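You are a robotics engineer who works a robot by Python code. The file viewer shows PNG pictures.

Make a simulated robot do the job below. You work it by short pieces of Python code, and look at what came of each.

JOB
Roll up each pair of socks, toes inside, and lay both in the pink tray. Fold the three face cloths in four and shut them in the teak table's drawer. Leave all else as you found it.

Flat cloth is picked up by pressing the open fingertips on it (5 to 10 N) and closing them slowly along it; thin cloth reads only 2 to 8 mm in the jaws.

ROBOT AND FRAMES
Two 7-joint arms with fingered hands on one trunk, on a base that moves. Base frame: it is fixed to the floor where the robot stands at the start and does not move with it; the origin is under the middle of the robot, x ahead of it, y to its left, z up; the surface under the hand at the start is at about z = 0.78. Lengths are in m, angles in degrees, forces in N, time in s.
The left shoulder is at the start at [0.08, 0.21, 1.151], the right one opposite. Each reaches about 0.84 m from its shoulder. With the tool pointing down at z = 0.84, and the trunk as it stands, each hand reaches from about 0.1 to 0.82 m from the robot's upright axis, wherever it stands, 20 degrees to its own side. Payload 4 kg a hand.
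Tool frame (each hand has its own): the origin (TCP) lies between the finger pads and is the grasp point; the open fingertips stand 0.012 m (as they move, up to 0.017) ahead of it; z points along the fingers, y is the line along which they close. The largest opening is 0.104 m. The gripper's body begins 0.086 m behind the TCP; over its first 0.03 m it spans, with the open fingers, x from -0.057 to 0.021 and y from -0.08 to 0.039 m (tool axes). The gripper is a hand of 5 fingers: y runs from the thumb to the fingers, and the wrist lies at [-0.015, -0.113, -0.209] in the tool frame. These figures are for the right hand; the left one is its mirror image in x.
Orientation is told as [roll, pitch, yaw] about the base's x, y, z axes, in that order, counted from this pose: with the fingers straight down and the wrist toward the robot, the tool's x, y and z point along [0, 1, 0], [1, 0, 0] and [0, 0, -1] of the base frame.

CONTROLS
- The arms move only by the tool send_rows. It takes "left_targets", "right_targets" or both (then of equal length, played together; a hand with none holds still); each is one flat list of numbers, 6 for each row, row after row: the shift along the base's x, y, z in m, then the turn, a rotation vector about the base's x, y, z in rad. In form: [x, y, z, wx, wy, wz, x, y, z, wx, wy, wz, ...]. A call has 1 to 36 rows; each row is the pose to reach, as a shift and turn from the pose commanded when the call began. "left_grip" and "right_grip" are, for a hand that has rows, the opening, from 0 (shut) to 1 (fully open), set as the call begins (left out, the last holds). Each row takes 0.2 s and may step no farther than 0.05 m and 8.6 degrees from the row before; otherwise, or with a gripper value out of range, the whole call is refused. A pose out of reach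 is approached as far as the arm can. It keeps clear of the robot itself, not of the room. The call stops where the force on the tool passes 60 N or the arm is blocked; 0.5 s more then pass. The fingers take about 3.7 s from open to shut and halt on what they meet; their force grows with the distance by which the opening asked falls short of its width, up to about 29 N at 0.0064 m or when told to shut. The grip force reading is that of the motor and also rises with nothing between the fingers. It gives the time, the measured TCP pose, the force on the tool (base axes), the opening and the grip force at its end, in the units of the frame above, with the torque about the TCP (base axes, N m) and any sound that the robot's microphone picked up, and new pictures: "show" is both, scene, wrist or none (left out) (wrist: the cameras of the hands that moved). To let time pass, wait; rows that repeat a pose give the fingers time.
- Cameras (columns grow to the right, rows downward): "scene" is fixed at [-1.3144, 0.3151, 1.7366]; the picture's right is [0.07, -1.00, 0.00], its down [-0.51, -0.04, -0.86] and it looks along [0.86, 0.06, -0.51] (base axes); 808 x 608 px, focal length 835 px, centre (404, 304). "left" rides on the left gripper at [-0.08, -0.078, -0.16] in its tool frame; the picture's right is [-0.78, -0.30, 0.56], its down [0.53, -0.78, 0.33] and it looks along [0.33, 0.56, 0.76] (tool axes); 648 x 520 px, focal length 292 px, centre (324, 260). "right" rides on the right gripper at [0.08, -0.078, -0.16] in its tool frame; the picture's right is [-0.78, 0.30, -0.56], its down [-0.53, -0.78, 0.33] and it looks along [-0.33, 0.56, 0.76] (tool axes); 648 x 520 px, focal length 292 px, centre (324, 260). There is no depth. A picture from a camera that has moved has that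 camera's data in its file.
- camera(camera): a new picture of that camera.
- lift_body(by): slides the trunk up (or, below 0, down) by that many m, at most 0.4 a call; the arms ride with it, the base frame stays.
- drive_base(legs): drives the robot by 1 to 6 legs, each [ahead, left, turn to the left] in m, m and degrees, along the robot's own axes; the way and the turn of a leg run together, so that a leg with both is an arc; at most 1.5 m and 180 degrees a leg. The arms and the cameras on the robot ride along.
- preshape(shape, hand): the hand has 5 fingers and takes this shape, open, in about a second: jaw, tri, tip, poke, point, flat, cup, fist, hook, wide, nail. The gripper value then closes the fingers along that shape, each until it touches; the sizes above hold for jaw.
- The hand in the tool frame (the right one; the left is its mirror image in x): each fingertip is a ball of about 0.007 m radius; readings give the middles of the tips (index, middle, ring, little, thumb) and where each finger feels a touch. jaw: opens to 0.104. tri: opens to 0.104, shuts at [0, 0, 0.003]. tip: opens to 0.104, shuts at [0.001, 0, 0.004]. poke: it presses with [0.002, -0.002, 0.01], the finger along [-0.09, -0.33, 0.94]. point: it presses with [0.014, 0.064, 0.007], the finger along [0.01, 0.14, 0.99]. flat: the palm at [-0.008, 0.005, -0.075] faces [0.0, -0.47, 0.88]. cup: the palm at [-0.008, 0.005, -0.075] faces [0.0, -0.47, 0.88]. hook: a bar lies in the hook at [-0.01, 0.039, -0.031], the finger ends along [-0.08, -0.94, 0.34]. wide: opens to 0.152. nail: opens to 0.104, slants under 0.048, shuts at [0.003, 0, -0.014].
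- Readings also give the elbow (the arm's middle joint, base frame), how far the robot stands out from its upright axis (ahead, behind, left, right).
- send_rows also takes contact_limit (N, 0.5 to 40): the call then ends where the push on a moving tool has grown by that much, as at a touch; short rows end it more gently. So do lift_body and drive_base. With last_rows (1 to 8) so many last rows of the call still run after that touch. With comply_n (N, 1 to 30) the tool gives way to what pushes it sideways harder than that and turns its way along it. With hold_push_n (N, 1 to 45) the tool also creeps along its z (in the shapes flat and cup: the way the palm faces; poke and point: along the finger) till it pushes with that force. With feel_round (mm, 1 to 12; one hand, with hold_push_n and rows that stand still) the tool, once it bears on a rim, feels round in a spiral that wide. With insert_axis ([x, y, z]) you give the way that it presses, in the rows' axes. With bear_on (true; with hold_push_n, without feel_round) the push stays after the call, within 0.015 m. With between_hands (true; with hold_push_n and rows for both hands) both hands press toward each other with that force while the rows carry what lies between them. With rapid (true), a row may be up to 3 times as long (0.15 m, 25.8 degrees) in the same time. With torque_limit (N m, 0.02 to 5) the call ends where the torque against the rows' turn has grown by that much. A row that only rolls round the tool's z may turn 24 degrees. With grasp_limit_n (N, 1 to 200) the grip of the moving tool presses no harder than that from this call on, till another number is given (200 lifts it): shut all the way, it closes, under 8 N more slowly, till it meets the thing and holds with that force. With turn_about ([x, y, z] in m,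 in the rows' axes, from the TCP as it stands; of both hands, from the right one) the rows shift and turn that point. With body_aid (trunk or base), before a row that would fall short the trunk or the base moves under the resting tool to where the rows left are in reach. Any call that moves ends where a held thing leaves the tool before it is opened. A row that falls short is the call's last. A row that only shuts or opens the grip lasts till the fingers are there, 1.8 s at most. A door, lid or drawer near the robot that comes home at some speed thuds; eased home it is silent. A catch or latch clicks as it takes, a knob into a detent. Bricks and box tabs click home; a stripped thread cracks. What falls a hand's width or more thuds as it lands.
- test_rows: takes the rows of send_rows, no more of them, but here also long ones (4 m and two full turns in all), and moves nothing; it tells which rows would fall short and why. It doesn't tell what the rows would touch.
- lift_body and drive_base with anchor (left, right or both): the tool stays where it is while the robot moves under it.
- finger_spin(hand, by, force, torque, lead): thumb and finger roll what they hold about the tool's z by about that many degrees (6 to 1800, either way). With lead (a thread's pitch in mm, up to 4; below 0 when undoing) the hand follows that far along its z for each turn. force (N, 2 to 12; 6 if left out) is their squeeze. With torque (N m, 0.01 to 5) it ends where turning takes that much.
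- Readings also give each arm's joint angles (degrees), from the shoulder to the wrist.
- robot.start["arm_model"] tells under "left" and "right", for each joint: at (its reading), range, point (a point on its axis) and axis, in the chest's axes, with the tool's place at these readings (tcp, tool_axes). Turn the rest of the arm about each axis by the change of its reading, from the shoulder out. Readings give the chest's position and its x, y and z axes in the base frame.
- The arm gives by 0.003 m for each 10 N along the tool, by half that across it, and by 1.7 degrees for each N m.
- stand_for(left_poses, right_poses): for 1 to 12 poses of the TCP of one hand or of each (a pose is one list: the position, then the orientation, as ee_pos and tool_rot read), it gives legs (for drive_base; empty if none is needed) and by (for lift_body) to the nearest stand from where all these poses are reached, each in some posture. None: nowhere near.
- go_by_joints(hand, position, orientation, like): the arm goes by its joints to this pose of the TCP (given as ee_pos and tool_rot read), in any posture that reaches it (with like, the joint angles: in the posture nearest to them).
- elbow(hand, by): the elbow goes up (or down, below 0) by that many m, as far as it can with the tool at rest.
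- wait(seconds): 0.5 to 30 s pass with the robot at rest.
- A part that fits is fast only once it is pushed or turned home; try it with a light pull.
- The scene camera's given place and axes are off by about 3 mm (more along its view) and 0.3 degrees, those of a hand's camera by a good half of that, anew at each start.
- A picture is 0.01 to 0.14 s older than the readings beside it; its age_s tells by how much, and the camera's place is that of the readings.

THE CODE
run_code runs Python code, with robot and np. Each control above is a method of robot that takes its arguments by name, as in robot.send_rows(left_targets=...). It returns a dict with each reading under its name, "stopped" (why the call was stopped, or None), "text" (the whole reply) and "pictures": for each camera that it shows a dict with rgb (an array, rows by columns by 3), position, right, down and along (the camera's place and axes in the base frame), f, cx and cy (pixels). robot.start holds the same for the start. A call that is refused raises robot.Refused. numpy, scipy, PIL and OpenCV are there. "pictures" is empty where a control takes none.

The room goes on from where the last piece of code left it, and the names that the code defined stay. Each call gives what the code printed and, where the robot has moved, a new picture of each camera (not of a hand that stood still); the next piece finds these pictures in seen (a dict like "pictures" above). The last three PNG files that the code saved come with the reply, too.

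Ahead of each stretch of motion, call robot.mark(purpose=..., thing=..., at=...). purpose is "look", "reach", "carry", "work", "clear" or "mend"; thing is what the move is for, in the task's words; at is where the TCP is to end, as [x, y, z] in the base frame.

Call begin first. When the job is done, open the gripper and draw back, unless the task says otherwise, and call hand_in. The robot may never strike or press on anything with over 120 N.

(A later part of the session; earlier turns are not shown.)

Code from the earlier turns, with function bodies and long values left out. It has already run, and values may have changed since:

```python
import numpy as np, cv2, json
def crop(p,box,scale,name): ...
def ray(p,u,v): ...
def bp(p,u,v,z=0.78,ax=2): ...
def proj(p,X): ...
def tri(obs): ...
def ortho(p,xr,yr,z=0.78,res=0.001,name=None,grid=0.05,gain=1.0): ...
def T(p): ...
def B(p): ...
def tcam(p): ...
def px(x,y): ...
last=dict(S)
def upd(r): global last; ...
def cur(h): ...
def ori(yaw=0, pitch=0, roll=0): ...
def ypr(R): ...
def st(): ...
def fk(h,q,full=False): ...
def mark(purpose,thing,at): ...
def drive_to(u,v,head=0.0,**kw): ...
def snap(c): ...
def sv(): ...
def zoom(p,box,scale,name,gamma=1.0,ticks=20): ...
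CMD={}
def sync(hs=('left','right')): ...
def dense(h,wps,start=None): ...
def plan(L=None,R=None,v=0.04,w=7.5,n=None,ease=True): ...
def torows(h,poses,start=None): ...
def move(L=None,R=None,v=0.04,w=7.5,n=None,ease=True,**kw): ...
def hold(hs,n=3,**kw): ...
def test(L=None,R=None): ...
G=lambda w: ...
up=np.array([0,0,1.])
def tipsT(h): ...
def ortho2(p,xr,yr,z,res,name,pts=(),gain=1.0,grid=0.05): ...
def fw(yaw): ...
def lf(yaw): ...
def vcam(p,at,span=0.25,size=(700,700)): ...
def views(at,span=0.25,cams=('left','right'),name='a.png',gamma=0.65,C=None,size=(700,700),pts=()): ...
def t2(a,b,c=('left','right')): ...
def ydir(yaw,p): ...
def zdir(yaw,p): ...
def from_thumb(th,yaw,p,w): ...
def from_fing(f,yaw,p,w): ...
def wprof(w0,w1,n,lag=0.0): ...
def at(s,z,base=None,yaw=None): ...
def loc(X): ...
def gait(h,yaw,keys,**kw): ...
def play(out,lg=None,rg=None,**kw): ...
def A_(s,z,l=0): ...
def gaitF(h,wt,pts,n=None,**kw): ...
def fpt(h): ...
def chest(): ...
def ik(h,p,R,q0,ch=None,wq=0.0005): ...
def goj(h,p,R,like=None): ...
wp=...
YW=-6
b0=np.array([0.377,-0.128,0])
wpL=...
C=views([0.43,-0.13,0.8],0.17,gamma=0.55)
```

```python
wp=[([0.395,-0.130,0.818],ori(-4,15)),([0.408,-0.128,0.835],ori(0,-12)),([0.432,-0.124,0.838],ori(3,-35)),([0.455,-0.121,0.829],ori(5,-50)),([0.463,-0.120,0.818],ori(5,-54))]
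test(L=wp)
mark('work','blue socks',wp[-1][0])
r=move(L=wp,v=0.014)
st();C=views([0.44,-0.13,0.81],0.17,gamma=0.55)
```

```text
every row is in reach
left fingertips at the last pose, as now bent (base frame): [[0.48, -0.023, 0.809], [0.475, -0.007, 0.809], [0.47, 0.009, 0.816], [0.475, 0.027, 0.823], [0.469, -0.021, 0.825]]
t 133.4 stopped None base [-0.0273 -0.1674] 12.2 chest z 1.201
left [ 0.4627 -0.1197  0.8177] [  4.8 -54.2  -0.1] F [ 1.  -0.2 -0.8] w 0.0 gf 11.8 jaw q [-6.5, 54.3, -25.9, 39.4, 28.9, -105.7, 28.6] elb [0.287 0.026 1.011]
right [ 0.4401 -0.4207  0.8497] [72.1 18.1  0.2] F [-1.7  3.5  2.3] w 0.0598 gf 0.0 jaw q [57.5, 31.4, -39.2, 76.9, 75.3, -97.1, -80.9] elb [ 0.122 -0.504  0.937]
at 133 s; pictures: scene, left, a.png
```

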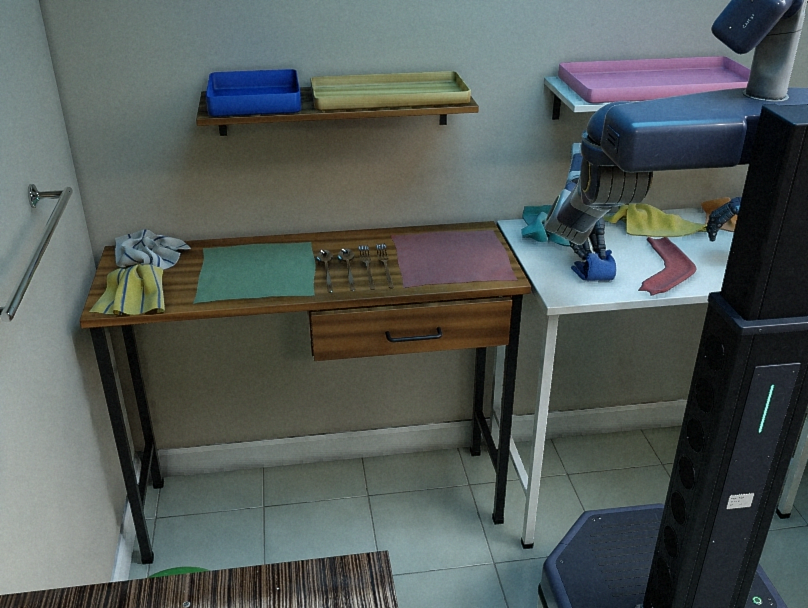

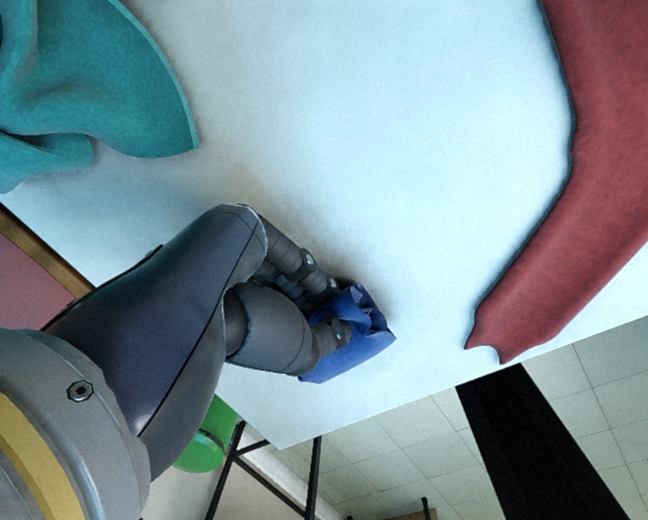

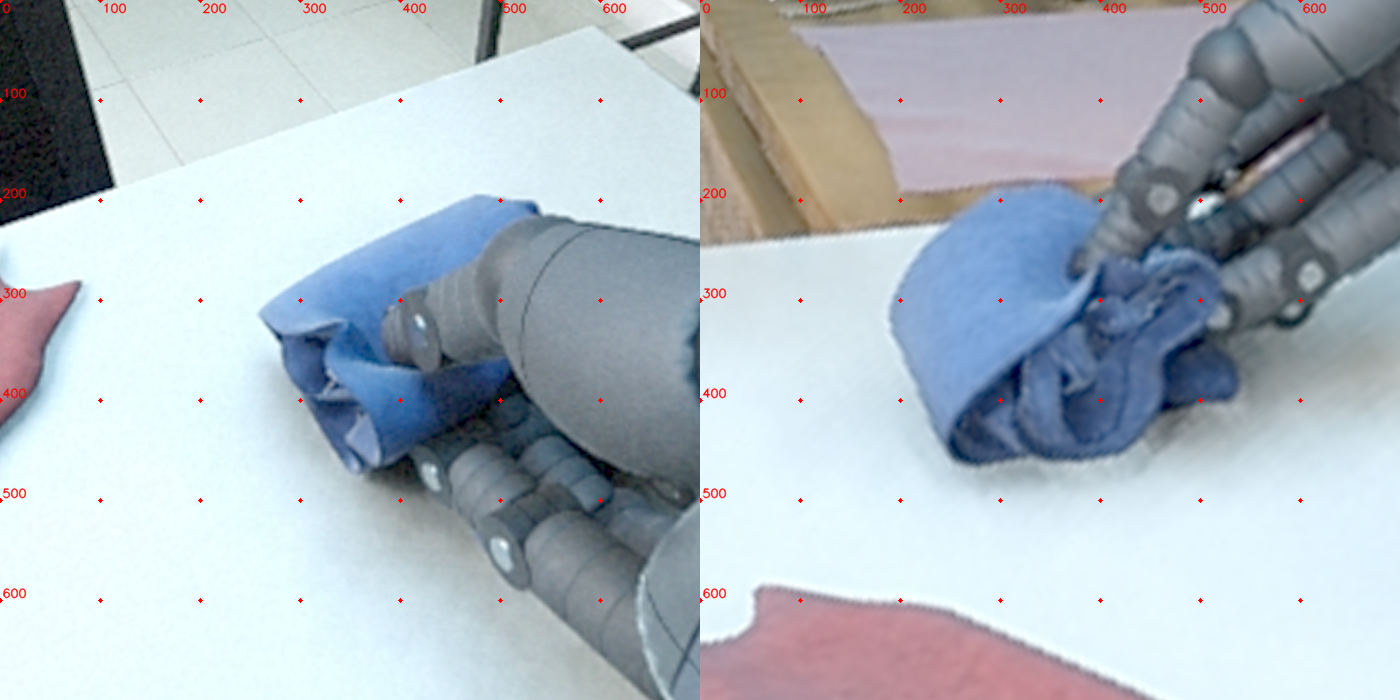

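```python
YW=5
p0=CMD['left'][0].copy()
mark('work','blue socks',at(0.0,0.855))
r=move(L=[(at(0.006,0.811),ori(5,-55))],v=0.008)
b0=fpt('left');print(b0)
r=gaitF('left',0.08,[(A_(0.002,0.803),-52,5),(A_(0.012,0.805),-42,5),(A_(0.024,0.811),-30,5),(A_(0.034,0.825),-16,4),(A_(0.034,0.85),0,2)],n=15)
st();C=views([0.45,-0.12,0.80],0.17,cams=('left','right','scene'),size=(550,550),gamma=0.55)
ortho2(C['left'],(0.33,0.58),(-0.25,0.0),0.80,0.0005,'b.png',gain=1.3,pts=tipsT('left'));
```

```text
[ 0.47   -0.1194  0.8026]
t 138.6 stopped None base [-0.0273 -0.1675] 12.2 chest z 1.2006
left [ 0.4559 -0.1174  0.8538] [1.9 0.1 0. ] F [ 0.8 -1.1 -1.7] w 0.0796 gf 0.1 jaw q [8.0, 21.0, -44.0, 101.4, -8.3, -87.1, 37.9] elb [0.146 0.07  0.915]
right [ 0.4403 -0.4208  0.8497] [72.1 18.1  0.2] F [-1.4  3.6  1.9] w 0.0598 gf 0.1 jaw q [57.4, 31.5, -39.2, 76.7, 75.4, -97.0, -80.8] elb [ 0.123 -0.504  0.937]
at 139 s; pictures: scene, left, a.png, b.png
```

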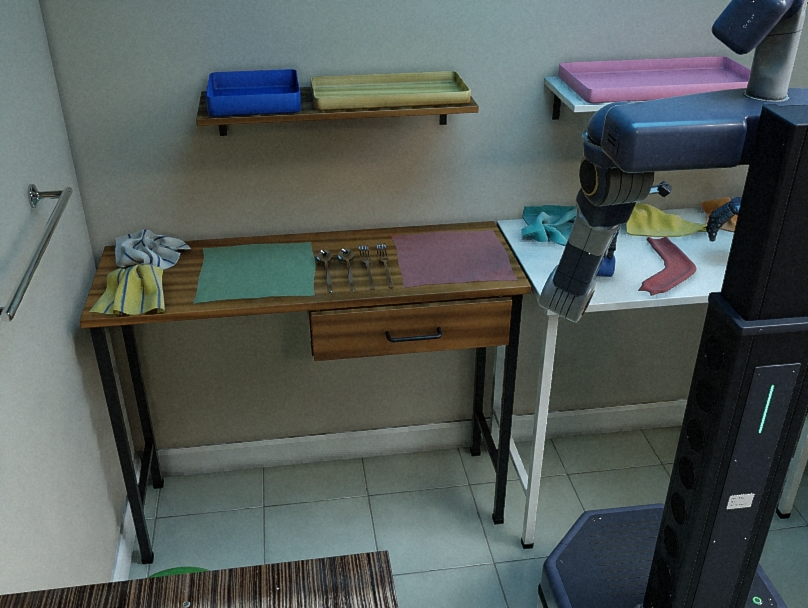

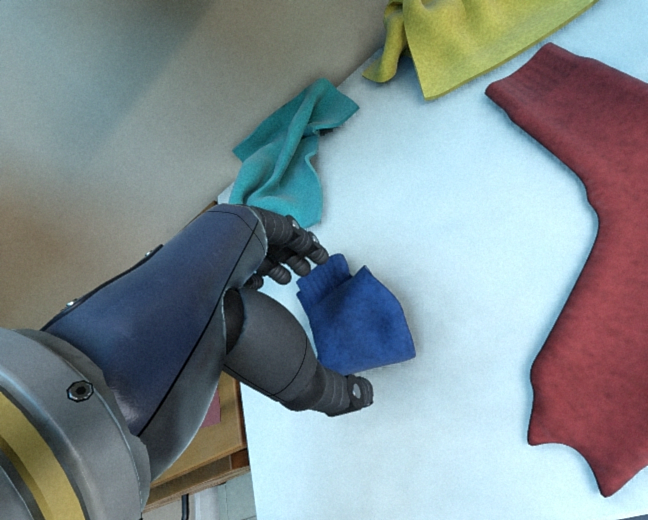

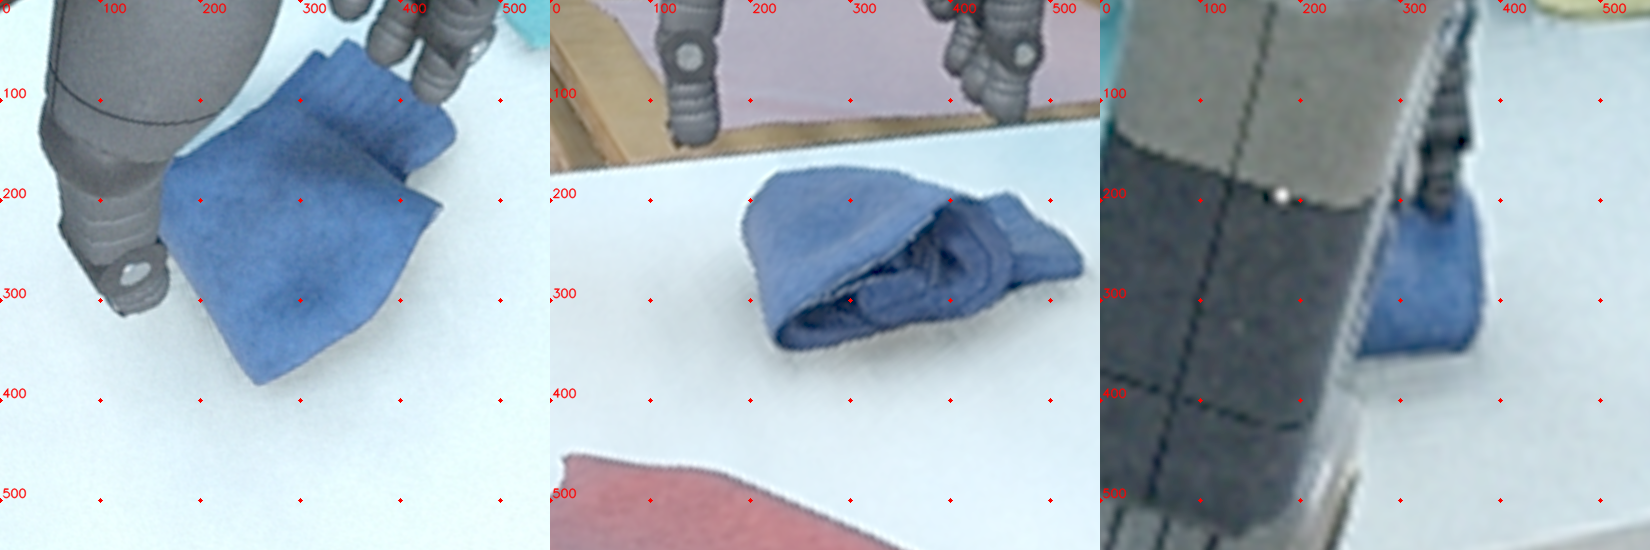

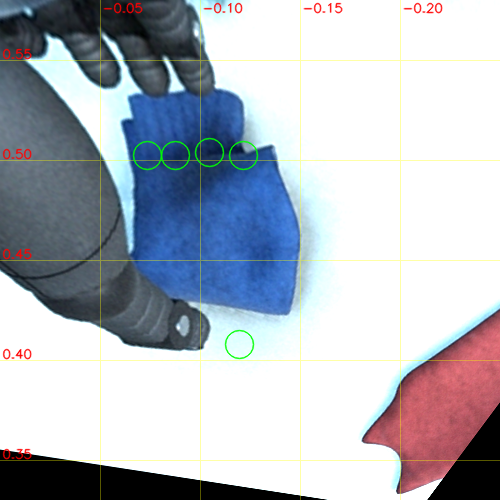

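```python
YW=-3
b0=np.array([0.426,-0.110,0])
mark('work','blue socks',A_(0.03,0.803))
wpL=[(from_thumb(A_(-0.018,0.82),0,16,0.074),ori(0,16)),(from_thumb(A_(-0.014,0.7905),YW,33,0.074),ori(YW,33))]
r=move(L=wpL,v=0.02,lg=G(0.074))
r=gait('left',YW,[(0.022,[(A_(-0.004,0.7905),27),(A_(0.008,0.7905),29),(A_(0.018,0.7905),36)])],grasp_limit_n=12)
st();print(tipsT('left'));C=views([0.46,-0.11,0.8],0.17,gamma=0.55)
```

```text
t 143.0 stopped None base [-0.0273 -0.1674] 12.2 chest z 1.2016
left [ 0.4564 -0.1107  0.8038] [-3.4 35.9  0.3] F [-0.7 -1.1  1.6] w 0.0166 gf 0.7 jaw q [23.8, -16.6, -44.0, 96.1, -66.1, -19.9, 57.8] elb [-0.042  0.016  0.918]
right [ 0.4402 -0.4205  0.85  ] [72.1 18.1  0.2] F [-1.4  3.7  1.9] w 0.0598 gf 0.1 jaw q [57.3, 31.5, -39.3, 76.5, 75.3, -96.9, -80.9] elb [ 0.123 -0.504  0.938]
[[ 0.4681 -0.1175  0.8074]
 [ 0.4687 -0.1008  0.8081]
 [ 0.4636 -0.0834  0.8084]
 [ 0.4593 -0.0672  0.8189]
 [ 0.4441 -0.1093  0.7909]]
at 143 s; pictures: scene, left, a.png
```

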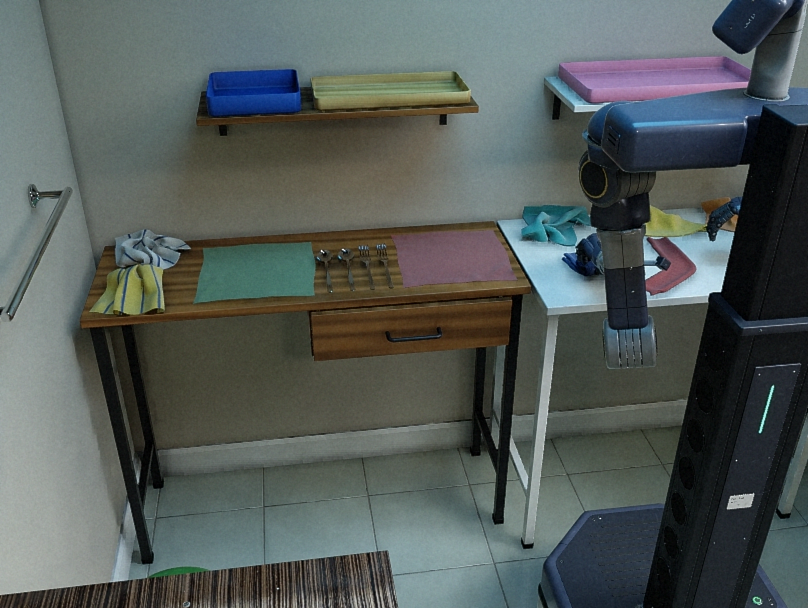

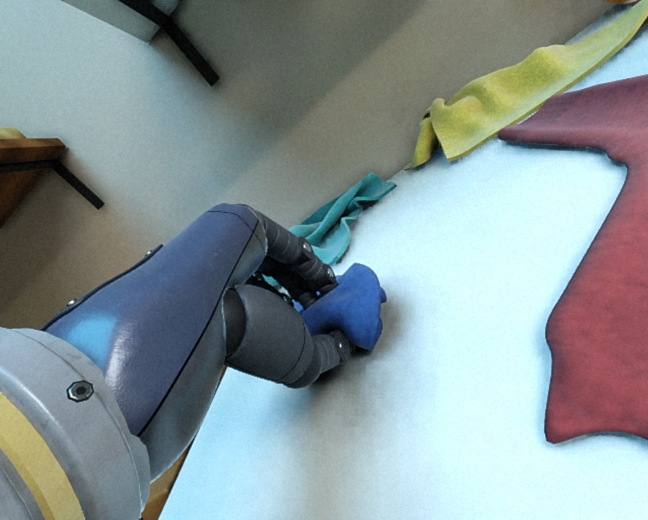

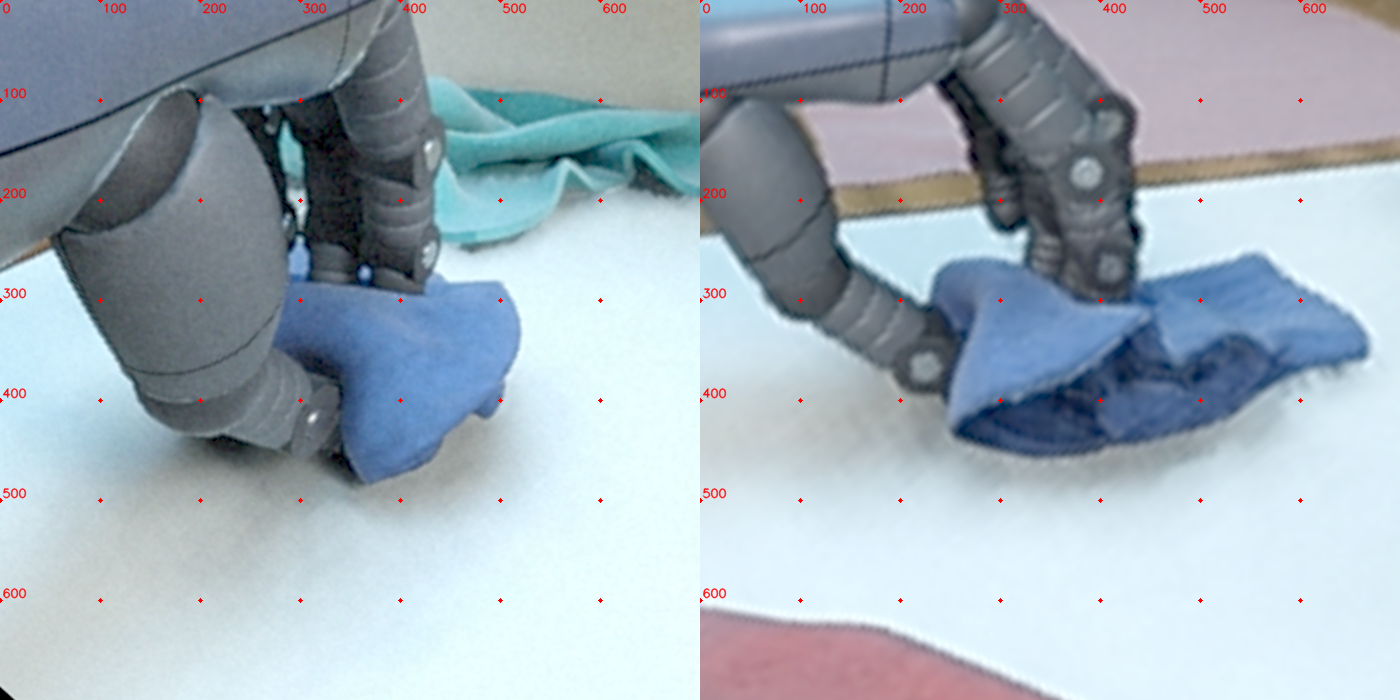

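```python
b0=fpt('left');print(b0)
mark('mend','blue socks',A_(0.0,0.85))
r=gaitF('left',0.085,[(A_(0.014,0.809),26,-3),(A_(0.028,0.809),16,-3),(A_(0.040,0.815),8,-2),(A_(0.044,0.835),3,0),(A_(0.04,0.858),0,0)],n=14)
st();C=views([0.47,-0.11,0.80],0.15,gamma=0.5)
ortho2(C['left'],(0.33,0.58),(-0.25,0.0),0.80,0.0005,'b.png',gain=1.3,pts=tipsT('left'));
```

```text
[ 0.4723 -0.1124  0.8099]
t 146.7 stopped None base [-0.0272 -0.1675] 12.2 chest z 1.2016
left [ 0.461  -0.1138  0.8624] [ 0.  -0.2 -0.2] F [-0.9 -1.2 -0.5] w 0.0848 gf 0.1 jaw q [9.3, 22.5, -43.7, 101.6, -5.4, -87.4, 35.1] elb [0.152 0.074 0.919]
right [ 0.4403 -0.4205  0.85  ] [72.1 18.1  0.2] F [-1.6  3.9  1.4] w 0.0598 gf 0.1 jaw q [57.4, 31.4, -39.3, 76.7, 75.3, -97.0, -80.9] elb [ 0.122 -0.504  0.938]
at 147 s; pictures: scene, left, a.png, b.png
```

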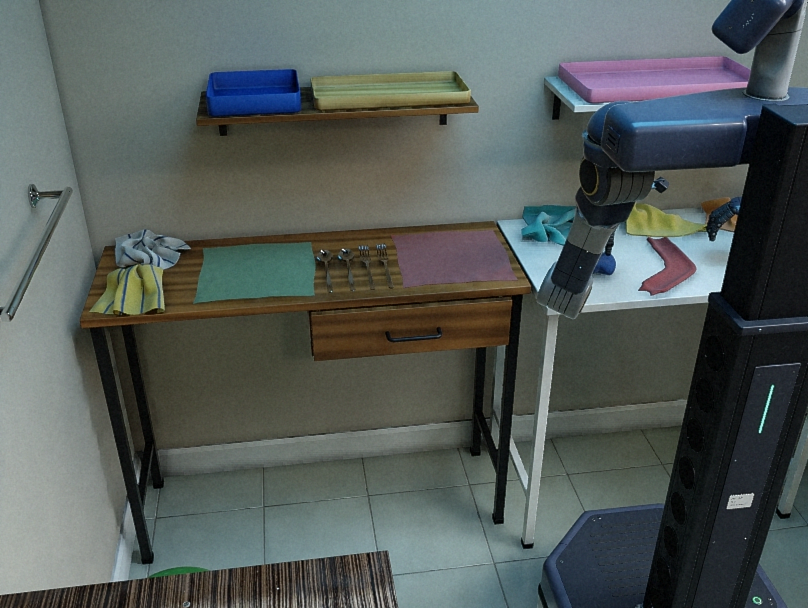

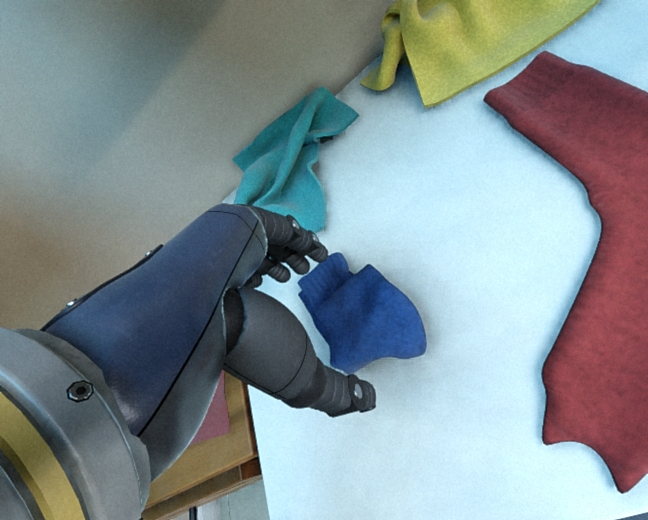

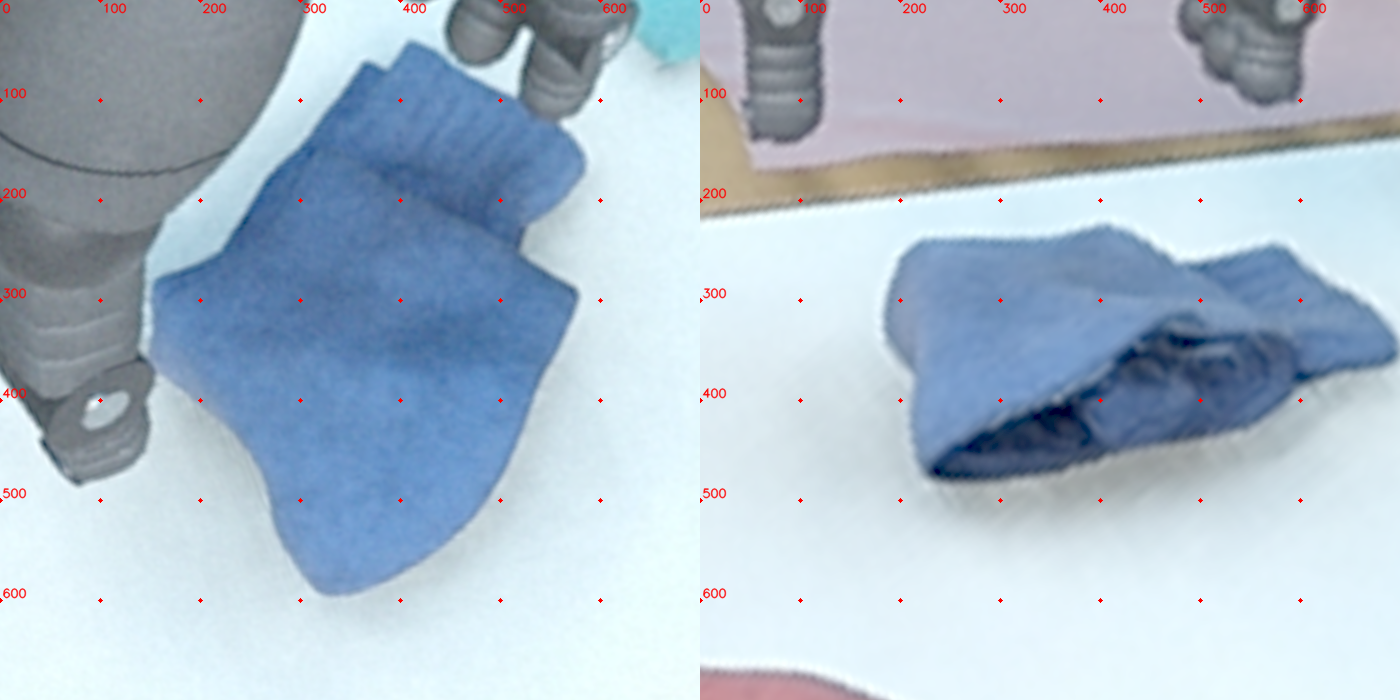

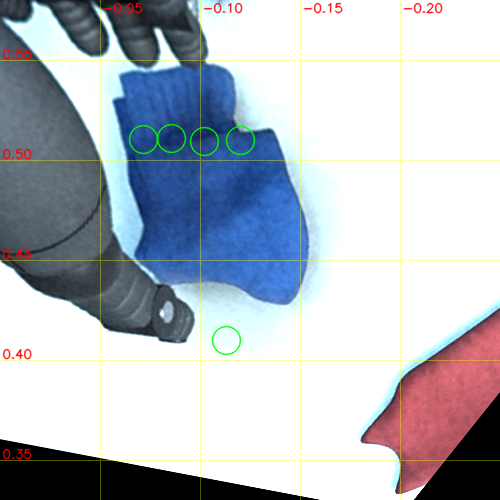

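```python
def avg(c,n=6):
    ps=[tcam(robot.camera(camera=c)['pictures'][c]) for i in range(n)]
    p=dict(ps[0]);p['rgb']=np.mean([q['rgb'].astype(np.float32) for q in ps],0).round().astype(np.uint8);return p
Ca={c:avg(c) for c in ('left','right')}
views([0.475,-0.12,0.795],0.12,gamma=0.38,C=Ca,pts=[[u,-0.135,0.779] for u in (0.43,0.45,0.47,0.49,0.51,0.53)]);
```

```text
at 147 s; pictures: a.png
```

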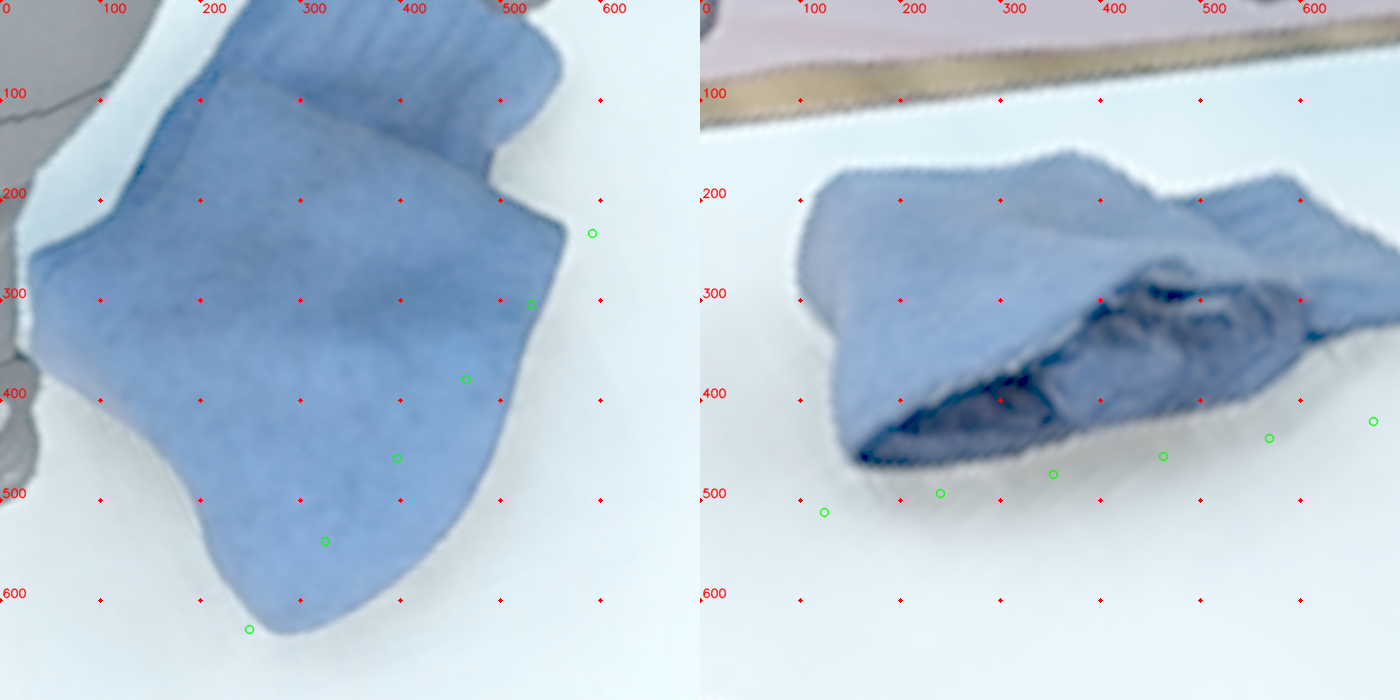

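```python
YW=0
b0=np.array([0.45,-0.104,0])
mark('work','blue socks',A_(0.03,0.802))
r=gait('left',YW,[(0.048,[(A_(-0.012,0.84),14),(A_(-0.003,0.822),28),(A_(0.001,0.806),36),(A_(0.008,0.7945),40)])])
r=gait('left',YW,[(0.0,[(A_(0.011,0.7945),30),(A_(0.017,0.7945),26),(A_(0.023,0.7945),32)])],grasp_limit_n=12)
r=hold(['left'],3)
st();print(last['left_fingertips']);C=views([0.475,-0.11,0.8],0.15,gamma=0.5,size=(550,550))
```

```text
t 153.3 stopped None base [-0.0273 -0.1675] 12.2 chest z 1.2013
left [ 0.4768 -0.1042  0.8047] [-0.2 32.  -0. ] F [-1.  -1.9  7.1] w 0.0 gf 12.7 jaw q [22.3, -8.7, -47.1, 95.1, -54.3, -31.1, 52.8] elb [-0.006  0.035  0.907]
right [ 0.4399 -0.4208  0.8501] [72.1 18.1  0.2] F [-1.5  3.9  1.5] w 0.0598 gf 0.0 jaw q [57.3, 31.6, -39.2, 76.5, 75.4, -96.9, -80.9] elb [ 0.123 -0.504  0.938]
[[-0.0048, 0.0035, 0.0033], [0.0113, 0.0039, 0.0056], [0.0278, -0.0014, -0.0008], [0.0431, 0.0014, -0.0119], [0.0017, -0.0091, 0.0032]]
at 153 s; pictures: scene, left, a.png
```

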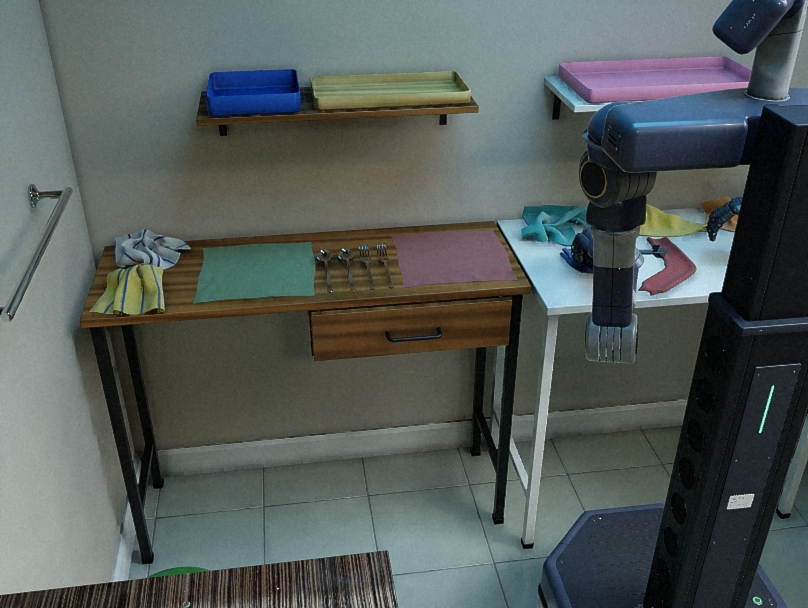

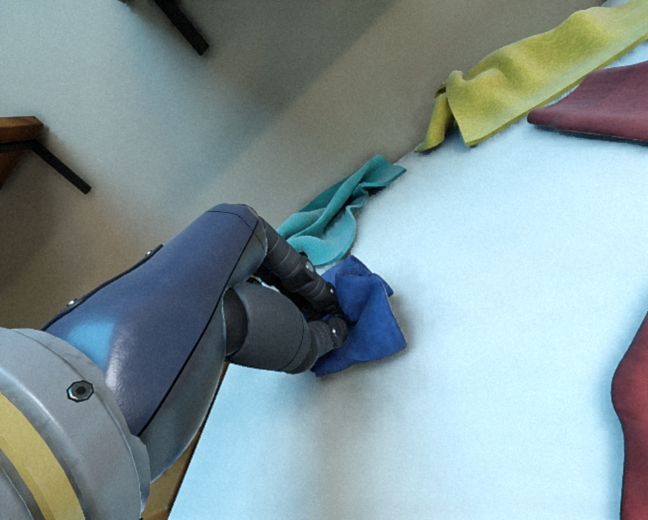

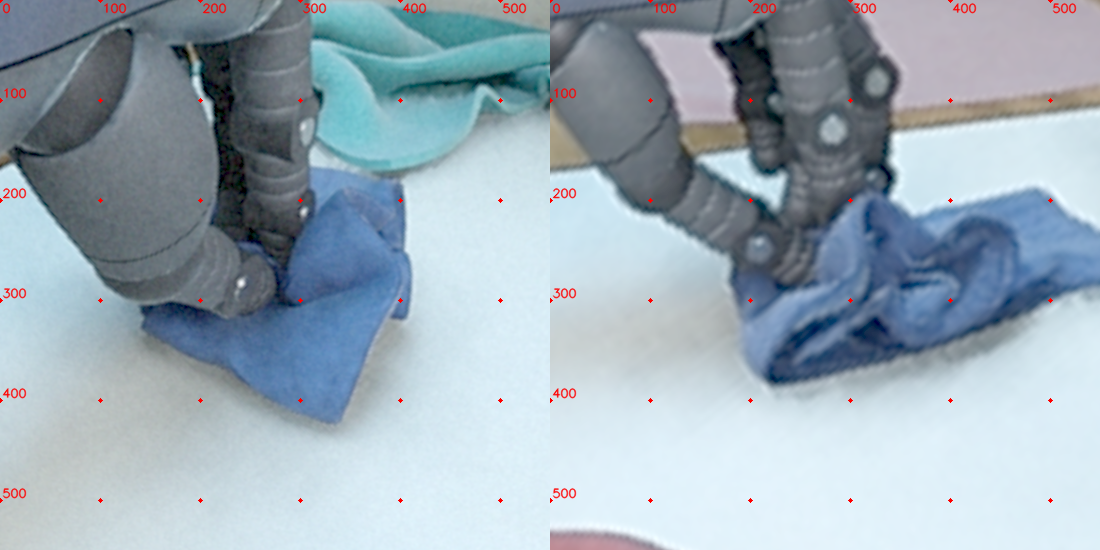

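```python
mark('mend','blue socks',A_(0.055,0.82))
r=gait('left',YW,[(0.07,[(A_(0.021,0.7955),44),(A_(0.020,0.796),44),(A_(0.020,0.796),34)])])
st();print(tipsT('left'));C=views([0.5,-0.11,0.8],0.15,gamma=0.5,size=(600,600),pts=[[u,-0.135,0.779] for u in (0.45,0.47,0.49,0.51,0.53,0.55)])
```

```text
t 156.6 stopped None base [-0.0273 -0.1675] 12.2 chest z 1.201
left [ 0.5028 -0.1025  0.823 ] [-0.1 33.8  0.5] F [-1.  -1.1  3.9] w 0.0731 gf 0.0 jaw q [25.8, -2.8, -52.9, 94.1, -52.2, -34.3, 53.7] elb [0.023 0.046 0.902]
right [ 0.4402 -0.4205  0.8502] [72.1 18.1  0.2] F [-1.5  3.8  1.6] w 0.0598 gf 0.0 jaw q [57.3, 31.5, -39.2, 76.7, 75.4, -97.0, -80.8] elb [ 0.123 -0.504  0.937]
[[ 0.5397 -0.1079  0.8431]
 [ 0.5406 -0.0915  0.8431]
 [ 0.5386 -0.0747  0.8479]
 [ 0.5316 -0.0596  0.857 ]
 [ 0.4612 -0.1033  0.7945]]
at 157 s; pictures: scene, left, a.png
```

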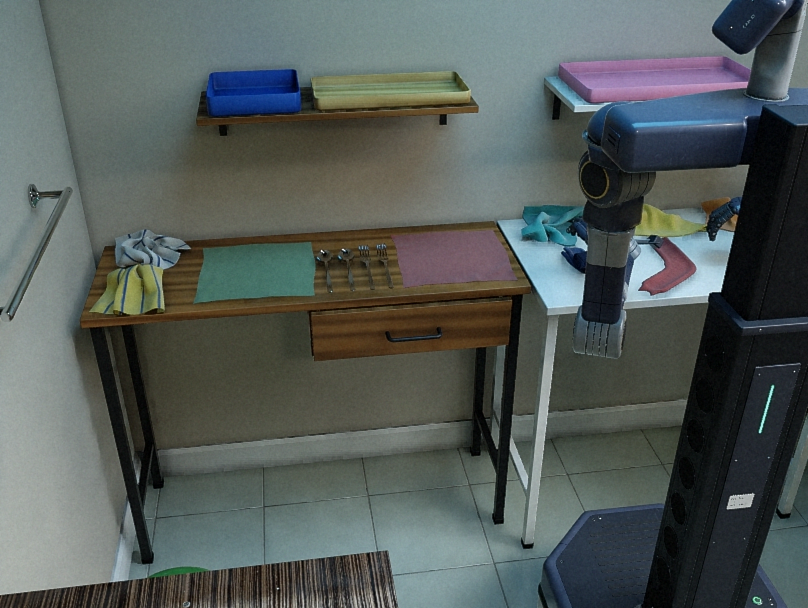

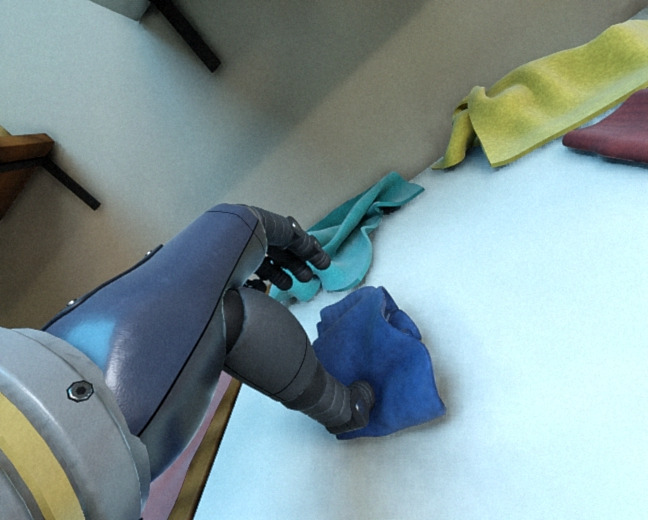

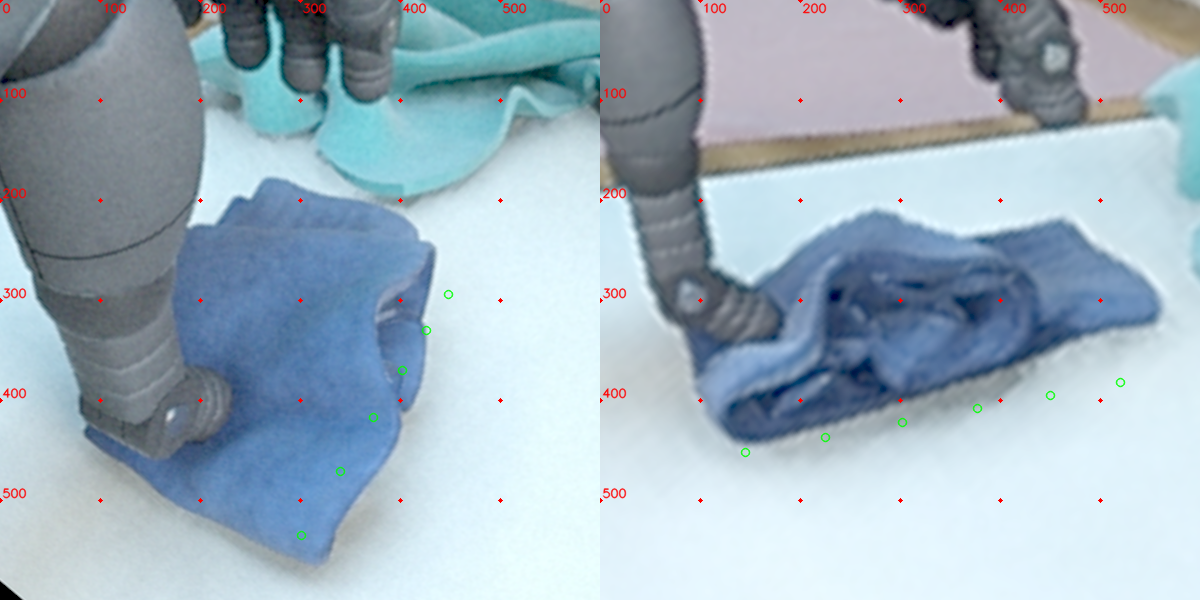

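```python
mark('work','blue socks',A_(0.056,0.80))
r=gait('left',YW,[(0.006,[(A_(0.019,0.7965),17),(A_(0.031,0.7965),10),(A_(0.045,0.796),18)])],grasp_limit_n=12)
r=hold(['left'],2)
st();print(last['left_fingertips']);C=views([0.5,-0.11,0.8],0.15,gamma=0.5,size=(550,550))
```

```text
t 160.0 stopped None base [-0.0273 -0.1675] 12.2 chest z 1.2005
left [ 0.5029 -0.1035  0.8049] [-0.1 17.8  0.1] F [-2.  -0.5  5.6] w 0.0034 gf 0.5 jaw q [23.7, 10.2, -56.2, 93.4, -25.1, -54.2, 41.9] elb [0.086 0.076 0.903]
right [ 0.44   -0.4205  0.8502] [72.1 18.1  0.2] F [-1.5  3.8  1.2] w 0.0598 gf 0.1 jaw q [57.3, 31.6, -39.2, 76.6, 75.4, -97.0, -80.8] elb [ 0.123 -0.504  0.937]
[[-0.0068, 0.0052, 0.004], [0.0117, 0.0055, 0.0044], [0.0276, 0.0003, 0.0003], [0.0432, 0.0023, -0.0115], [0.0005, -0.0169, 0.0024]]
at 160 s; pictures: scene, left, a.png
```

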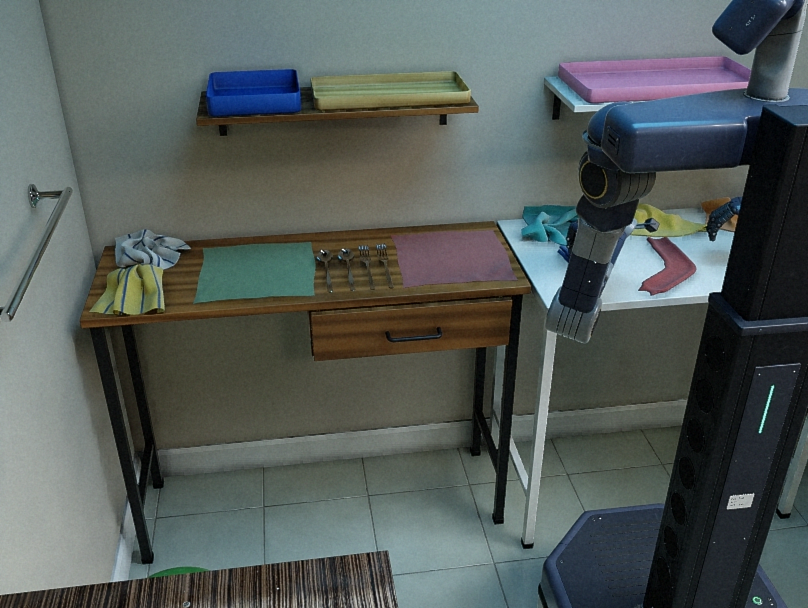

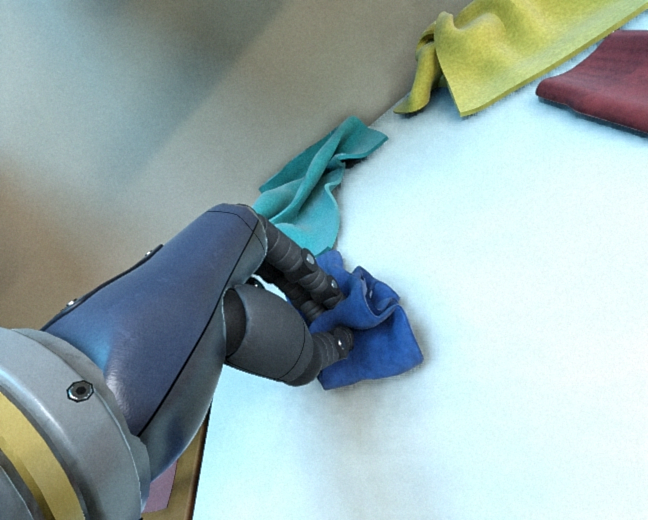

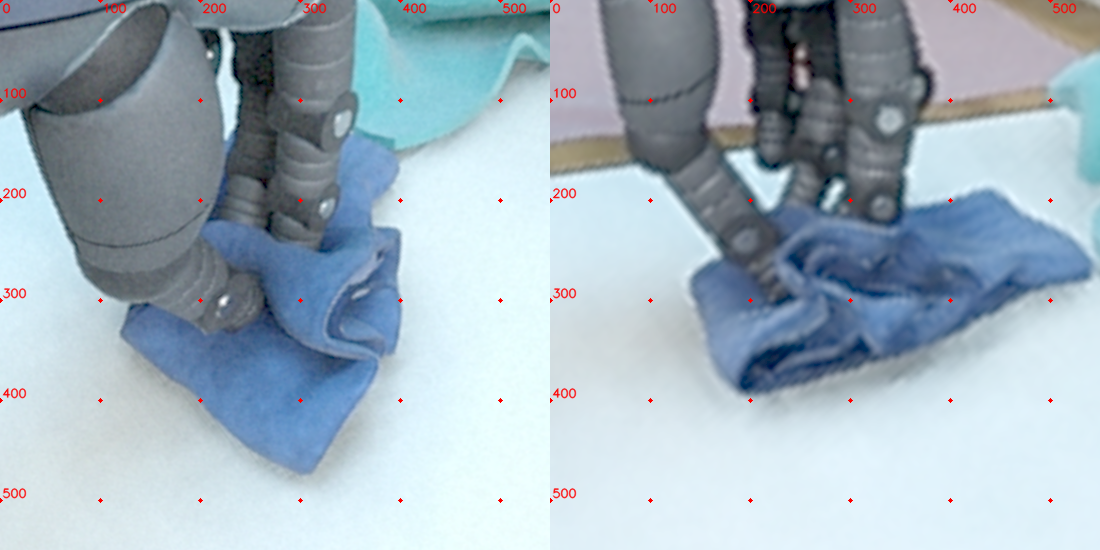

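```python
mark('work','blue socks',[0.43,-0.11,0.85])
p0=CMD['left'][0].copy()
r=play({'left':[(p0+0.001*i*up,ori(0,18)) for i in range(1,5)]},lg=0,grasp_limit_n=12)
r=move(L=[([0.488,-0.104,0.828],ori(0,5)),([0.458,-0.107,0.848],ori(0,-12)),([0.425,-0.11,0.856],ori(0,-28))],v=0.014)
st();print(last['left_fingertips']);C=views([0.44,-0.11,0.82],0.17,gamma=0.5,size=(600,600))
```

```text
t 164.4 stopped None base [-0.0273 -0.1674] 12.2 chest z 1.201
left [ 0.4243 -0.1093  0.8558] [  0.1 -28.1   0.1] F [ 1.7 -0.7 -0.7] w 0.0 gf 12.7 jaw q [8.8, 37.7, -43.3, 87.8, 21.3, -107.4, 37.8] elb [0.222 0.084 0.955]
right [ 0.4402 -0.4205  0.85  ] [72.1 18.1  0.2] F [-1.4  3.7  1.2] w 0.0598 gf 0.1 jaw q [57.4, 31.4, -39.2, 76.8, 75.4, -97.0, -80.8] elb [ 0.122 -0.504  0.937]
[[-0.007, 0.0035, 0.0043], [0.0105, 0.0013, 0.0049], [0.0276, 0.0003, 0.0003], [0.0432, 0.0023, -0.0115], [-0.0004, -0.0153, 0.0032]]
at 165 s; pictures: scene, left, a.png
```

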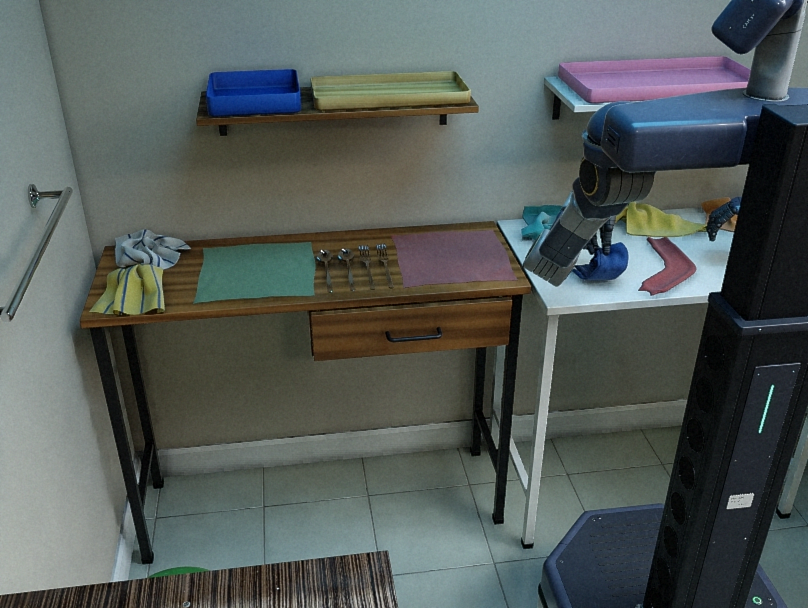

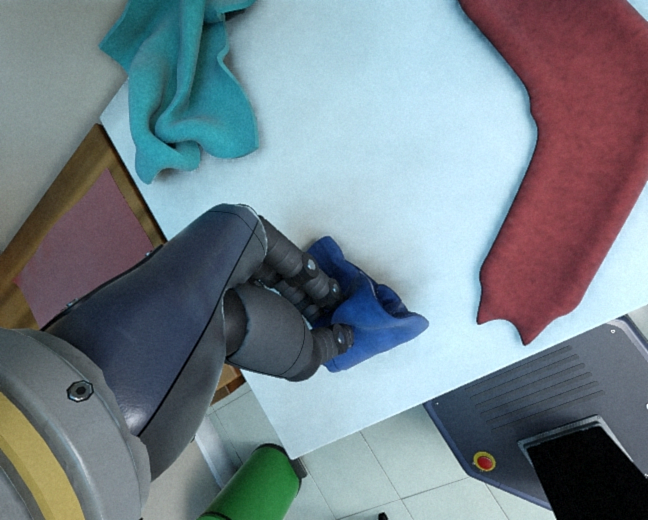

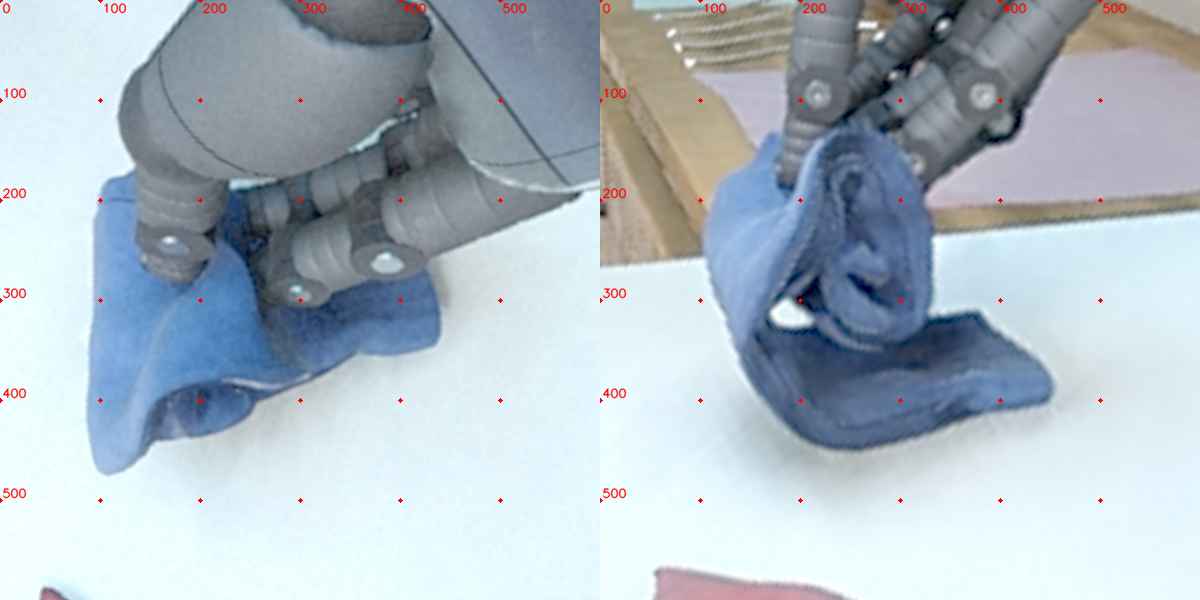

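```python
wp=[([0.434,-0.108,0.843],ori(1,-40)),([0.446,-0.106,0.829],ori(2,-50)),([0.453,-0.105,0.818],ori(2,-56))]
mark('work','blue socks',wp[-1][0])
r=move(L=wp,v=0.01)
st();C=views([0.44,-0.11,0.805],0.15,gamma=0.5,size=(550,550))
```

```text
t 166.6 stopped None base [-0.0273 -0.1674] 12.2 chest z 1.201
left [ 0.4526 -0.104   0.8181] [  1.5 -56.   -0.3] F [-0.1 -1.3 -1.6] w 0.0 gf 11.9 jaw q [-2.1, 54.4, -34.9, 41.1, 36.4, -106.8, 27.1] elb [0.289 0.047 1.013]
right [ 0.4402 -0.4205  0.8501] [72.1 18.1  0.2] F [-1.5  3.7  1.3] w 0.0598 gf 0.1 jaw q [57.5, 31.4, -39.2, 76.9, 75.3, -97.1, -80.8] elb [ 0.122 -0.504  0.937]
at 167 s; pictures: scene, left, a.png
```

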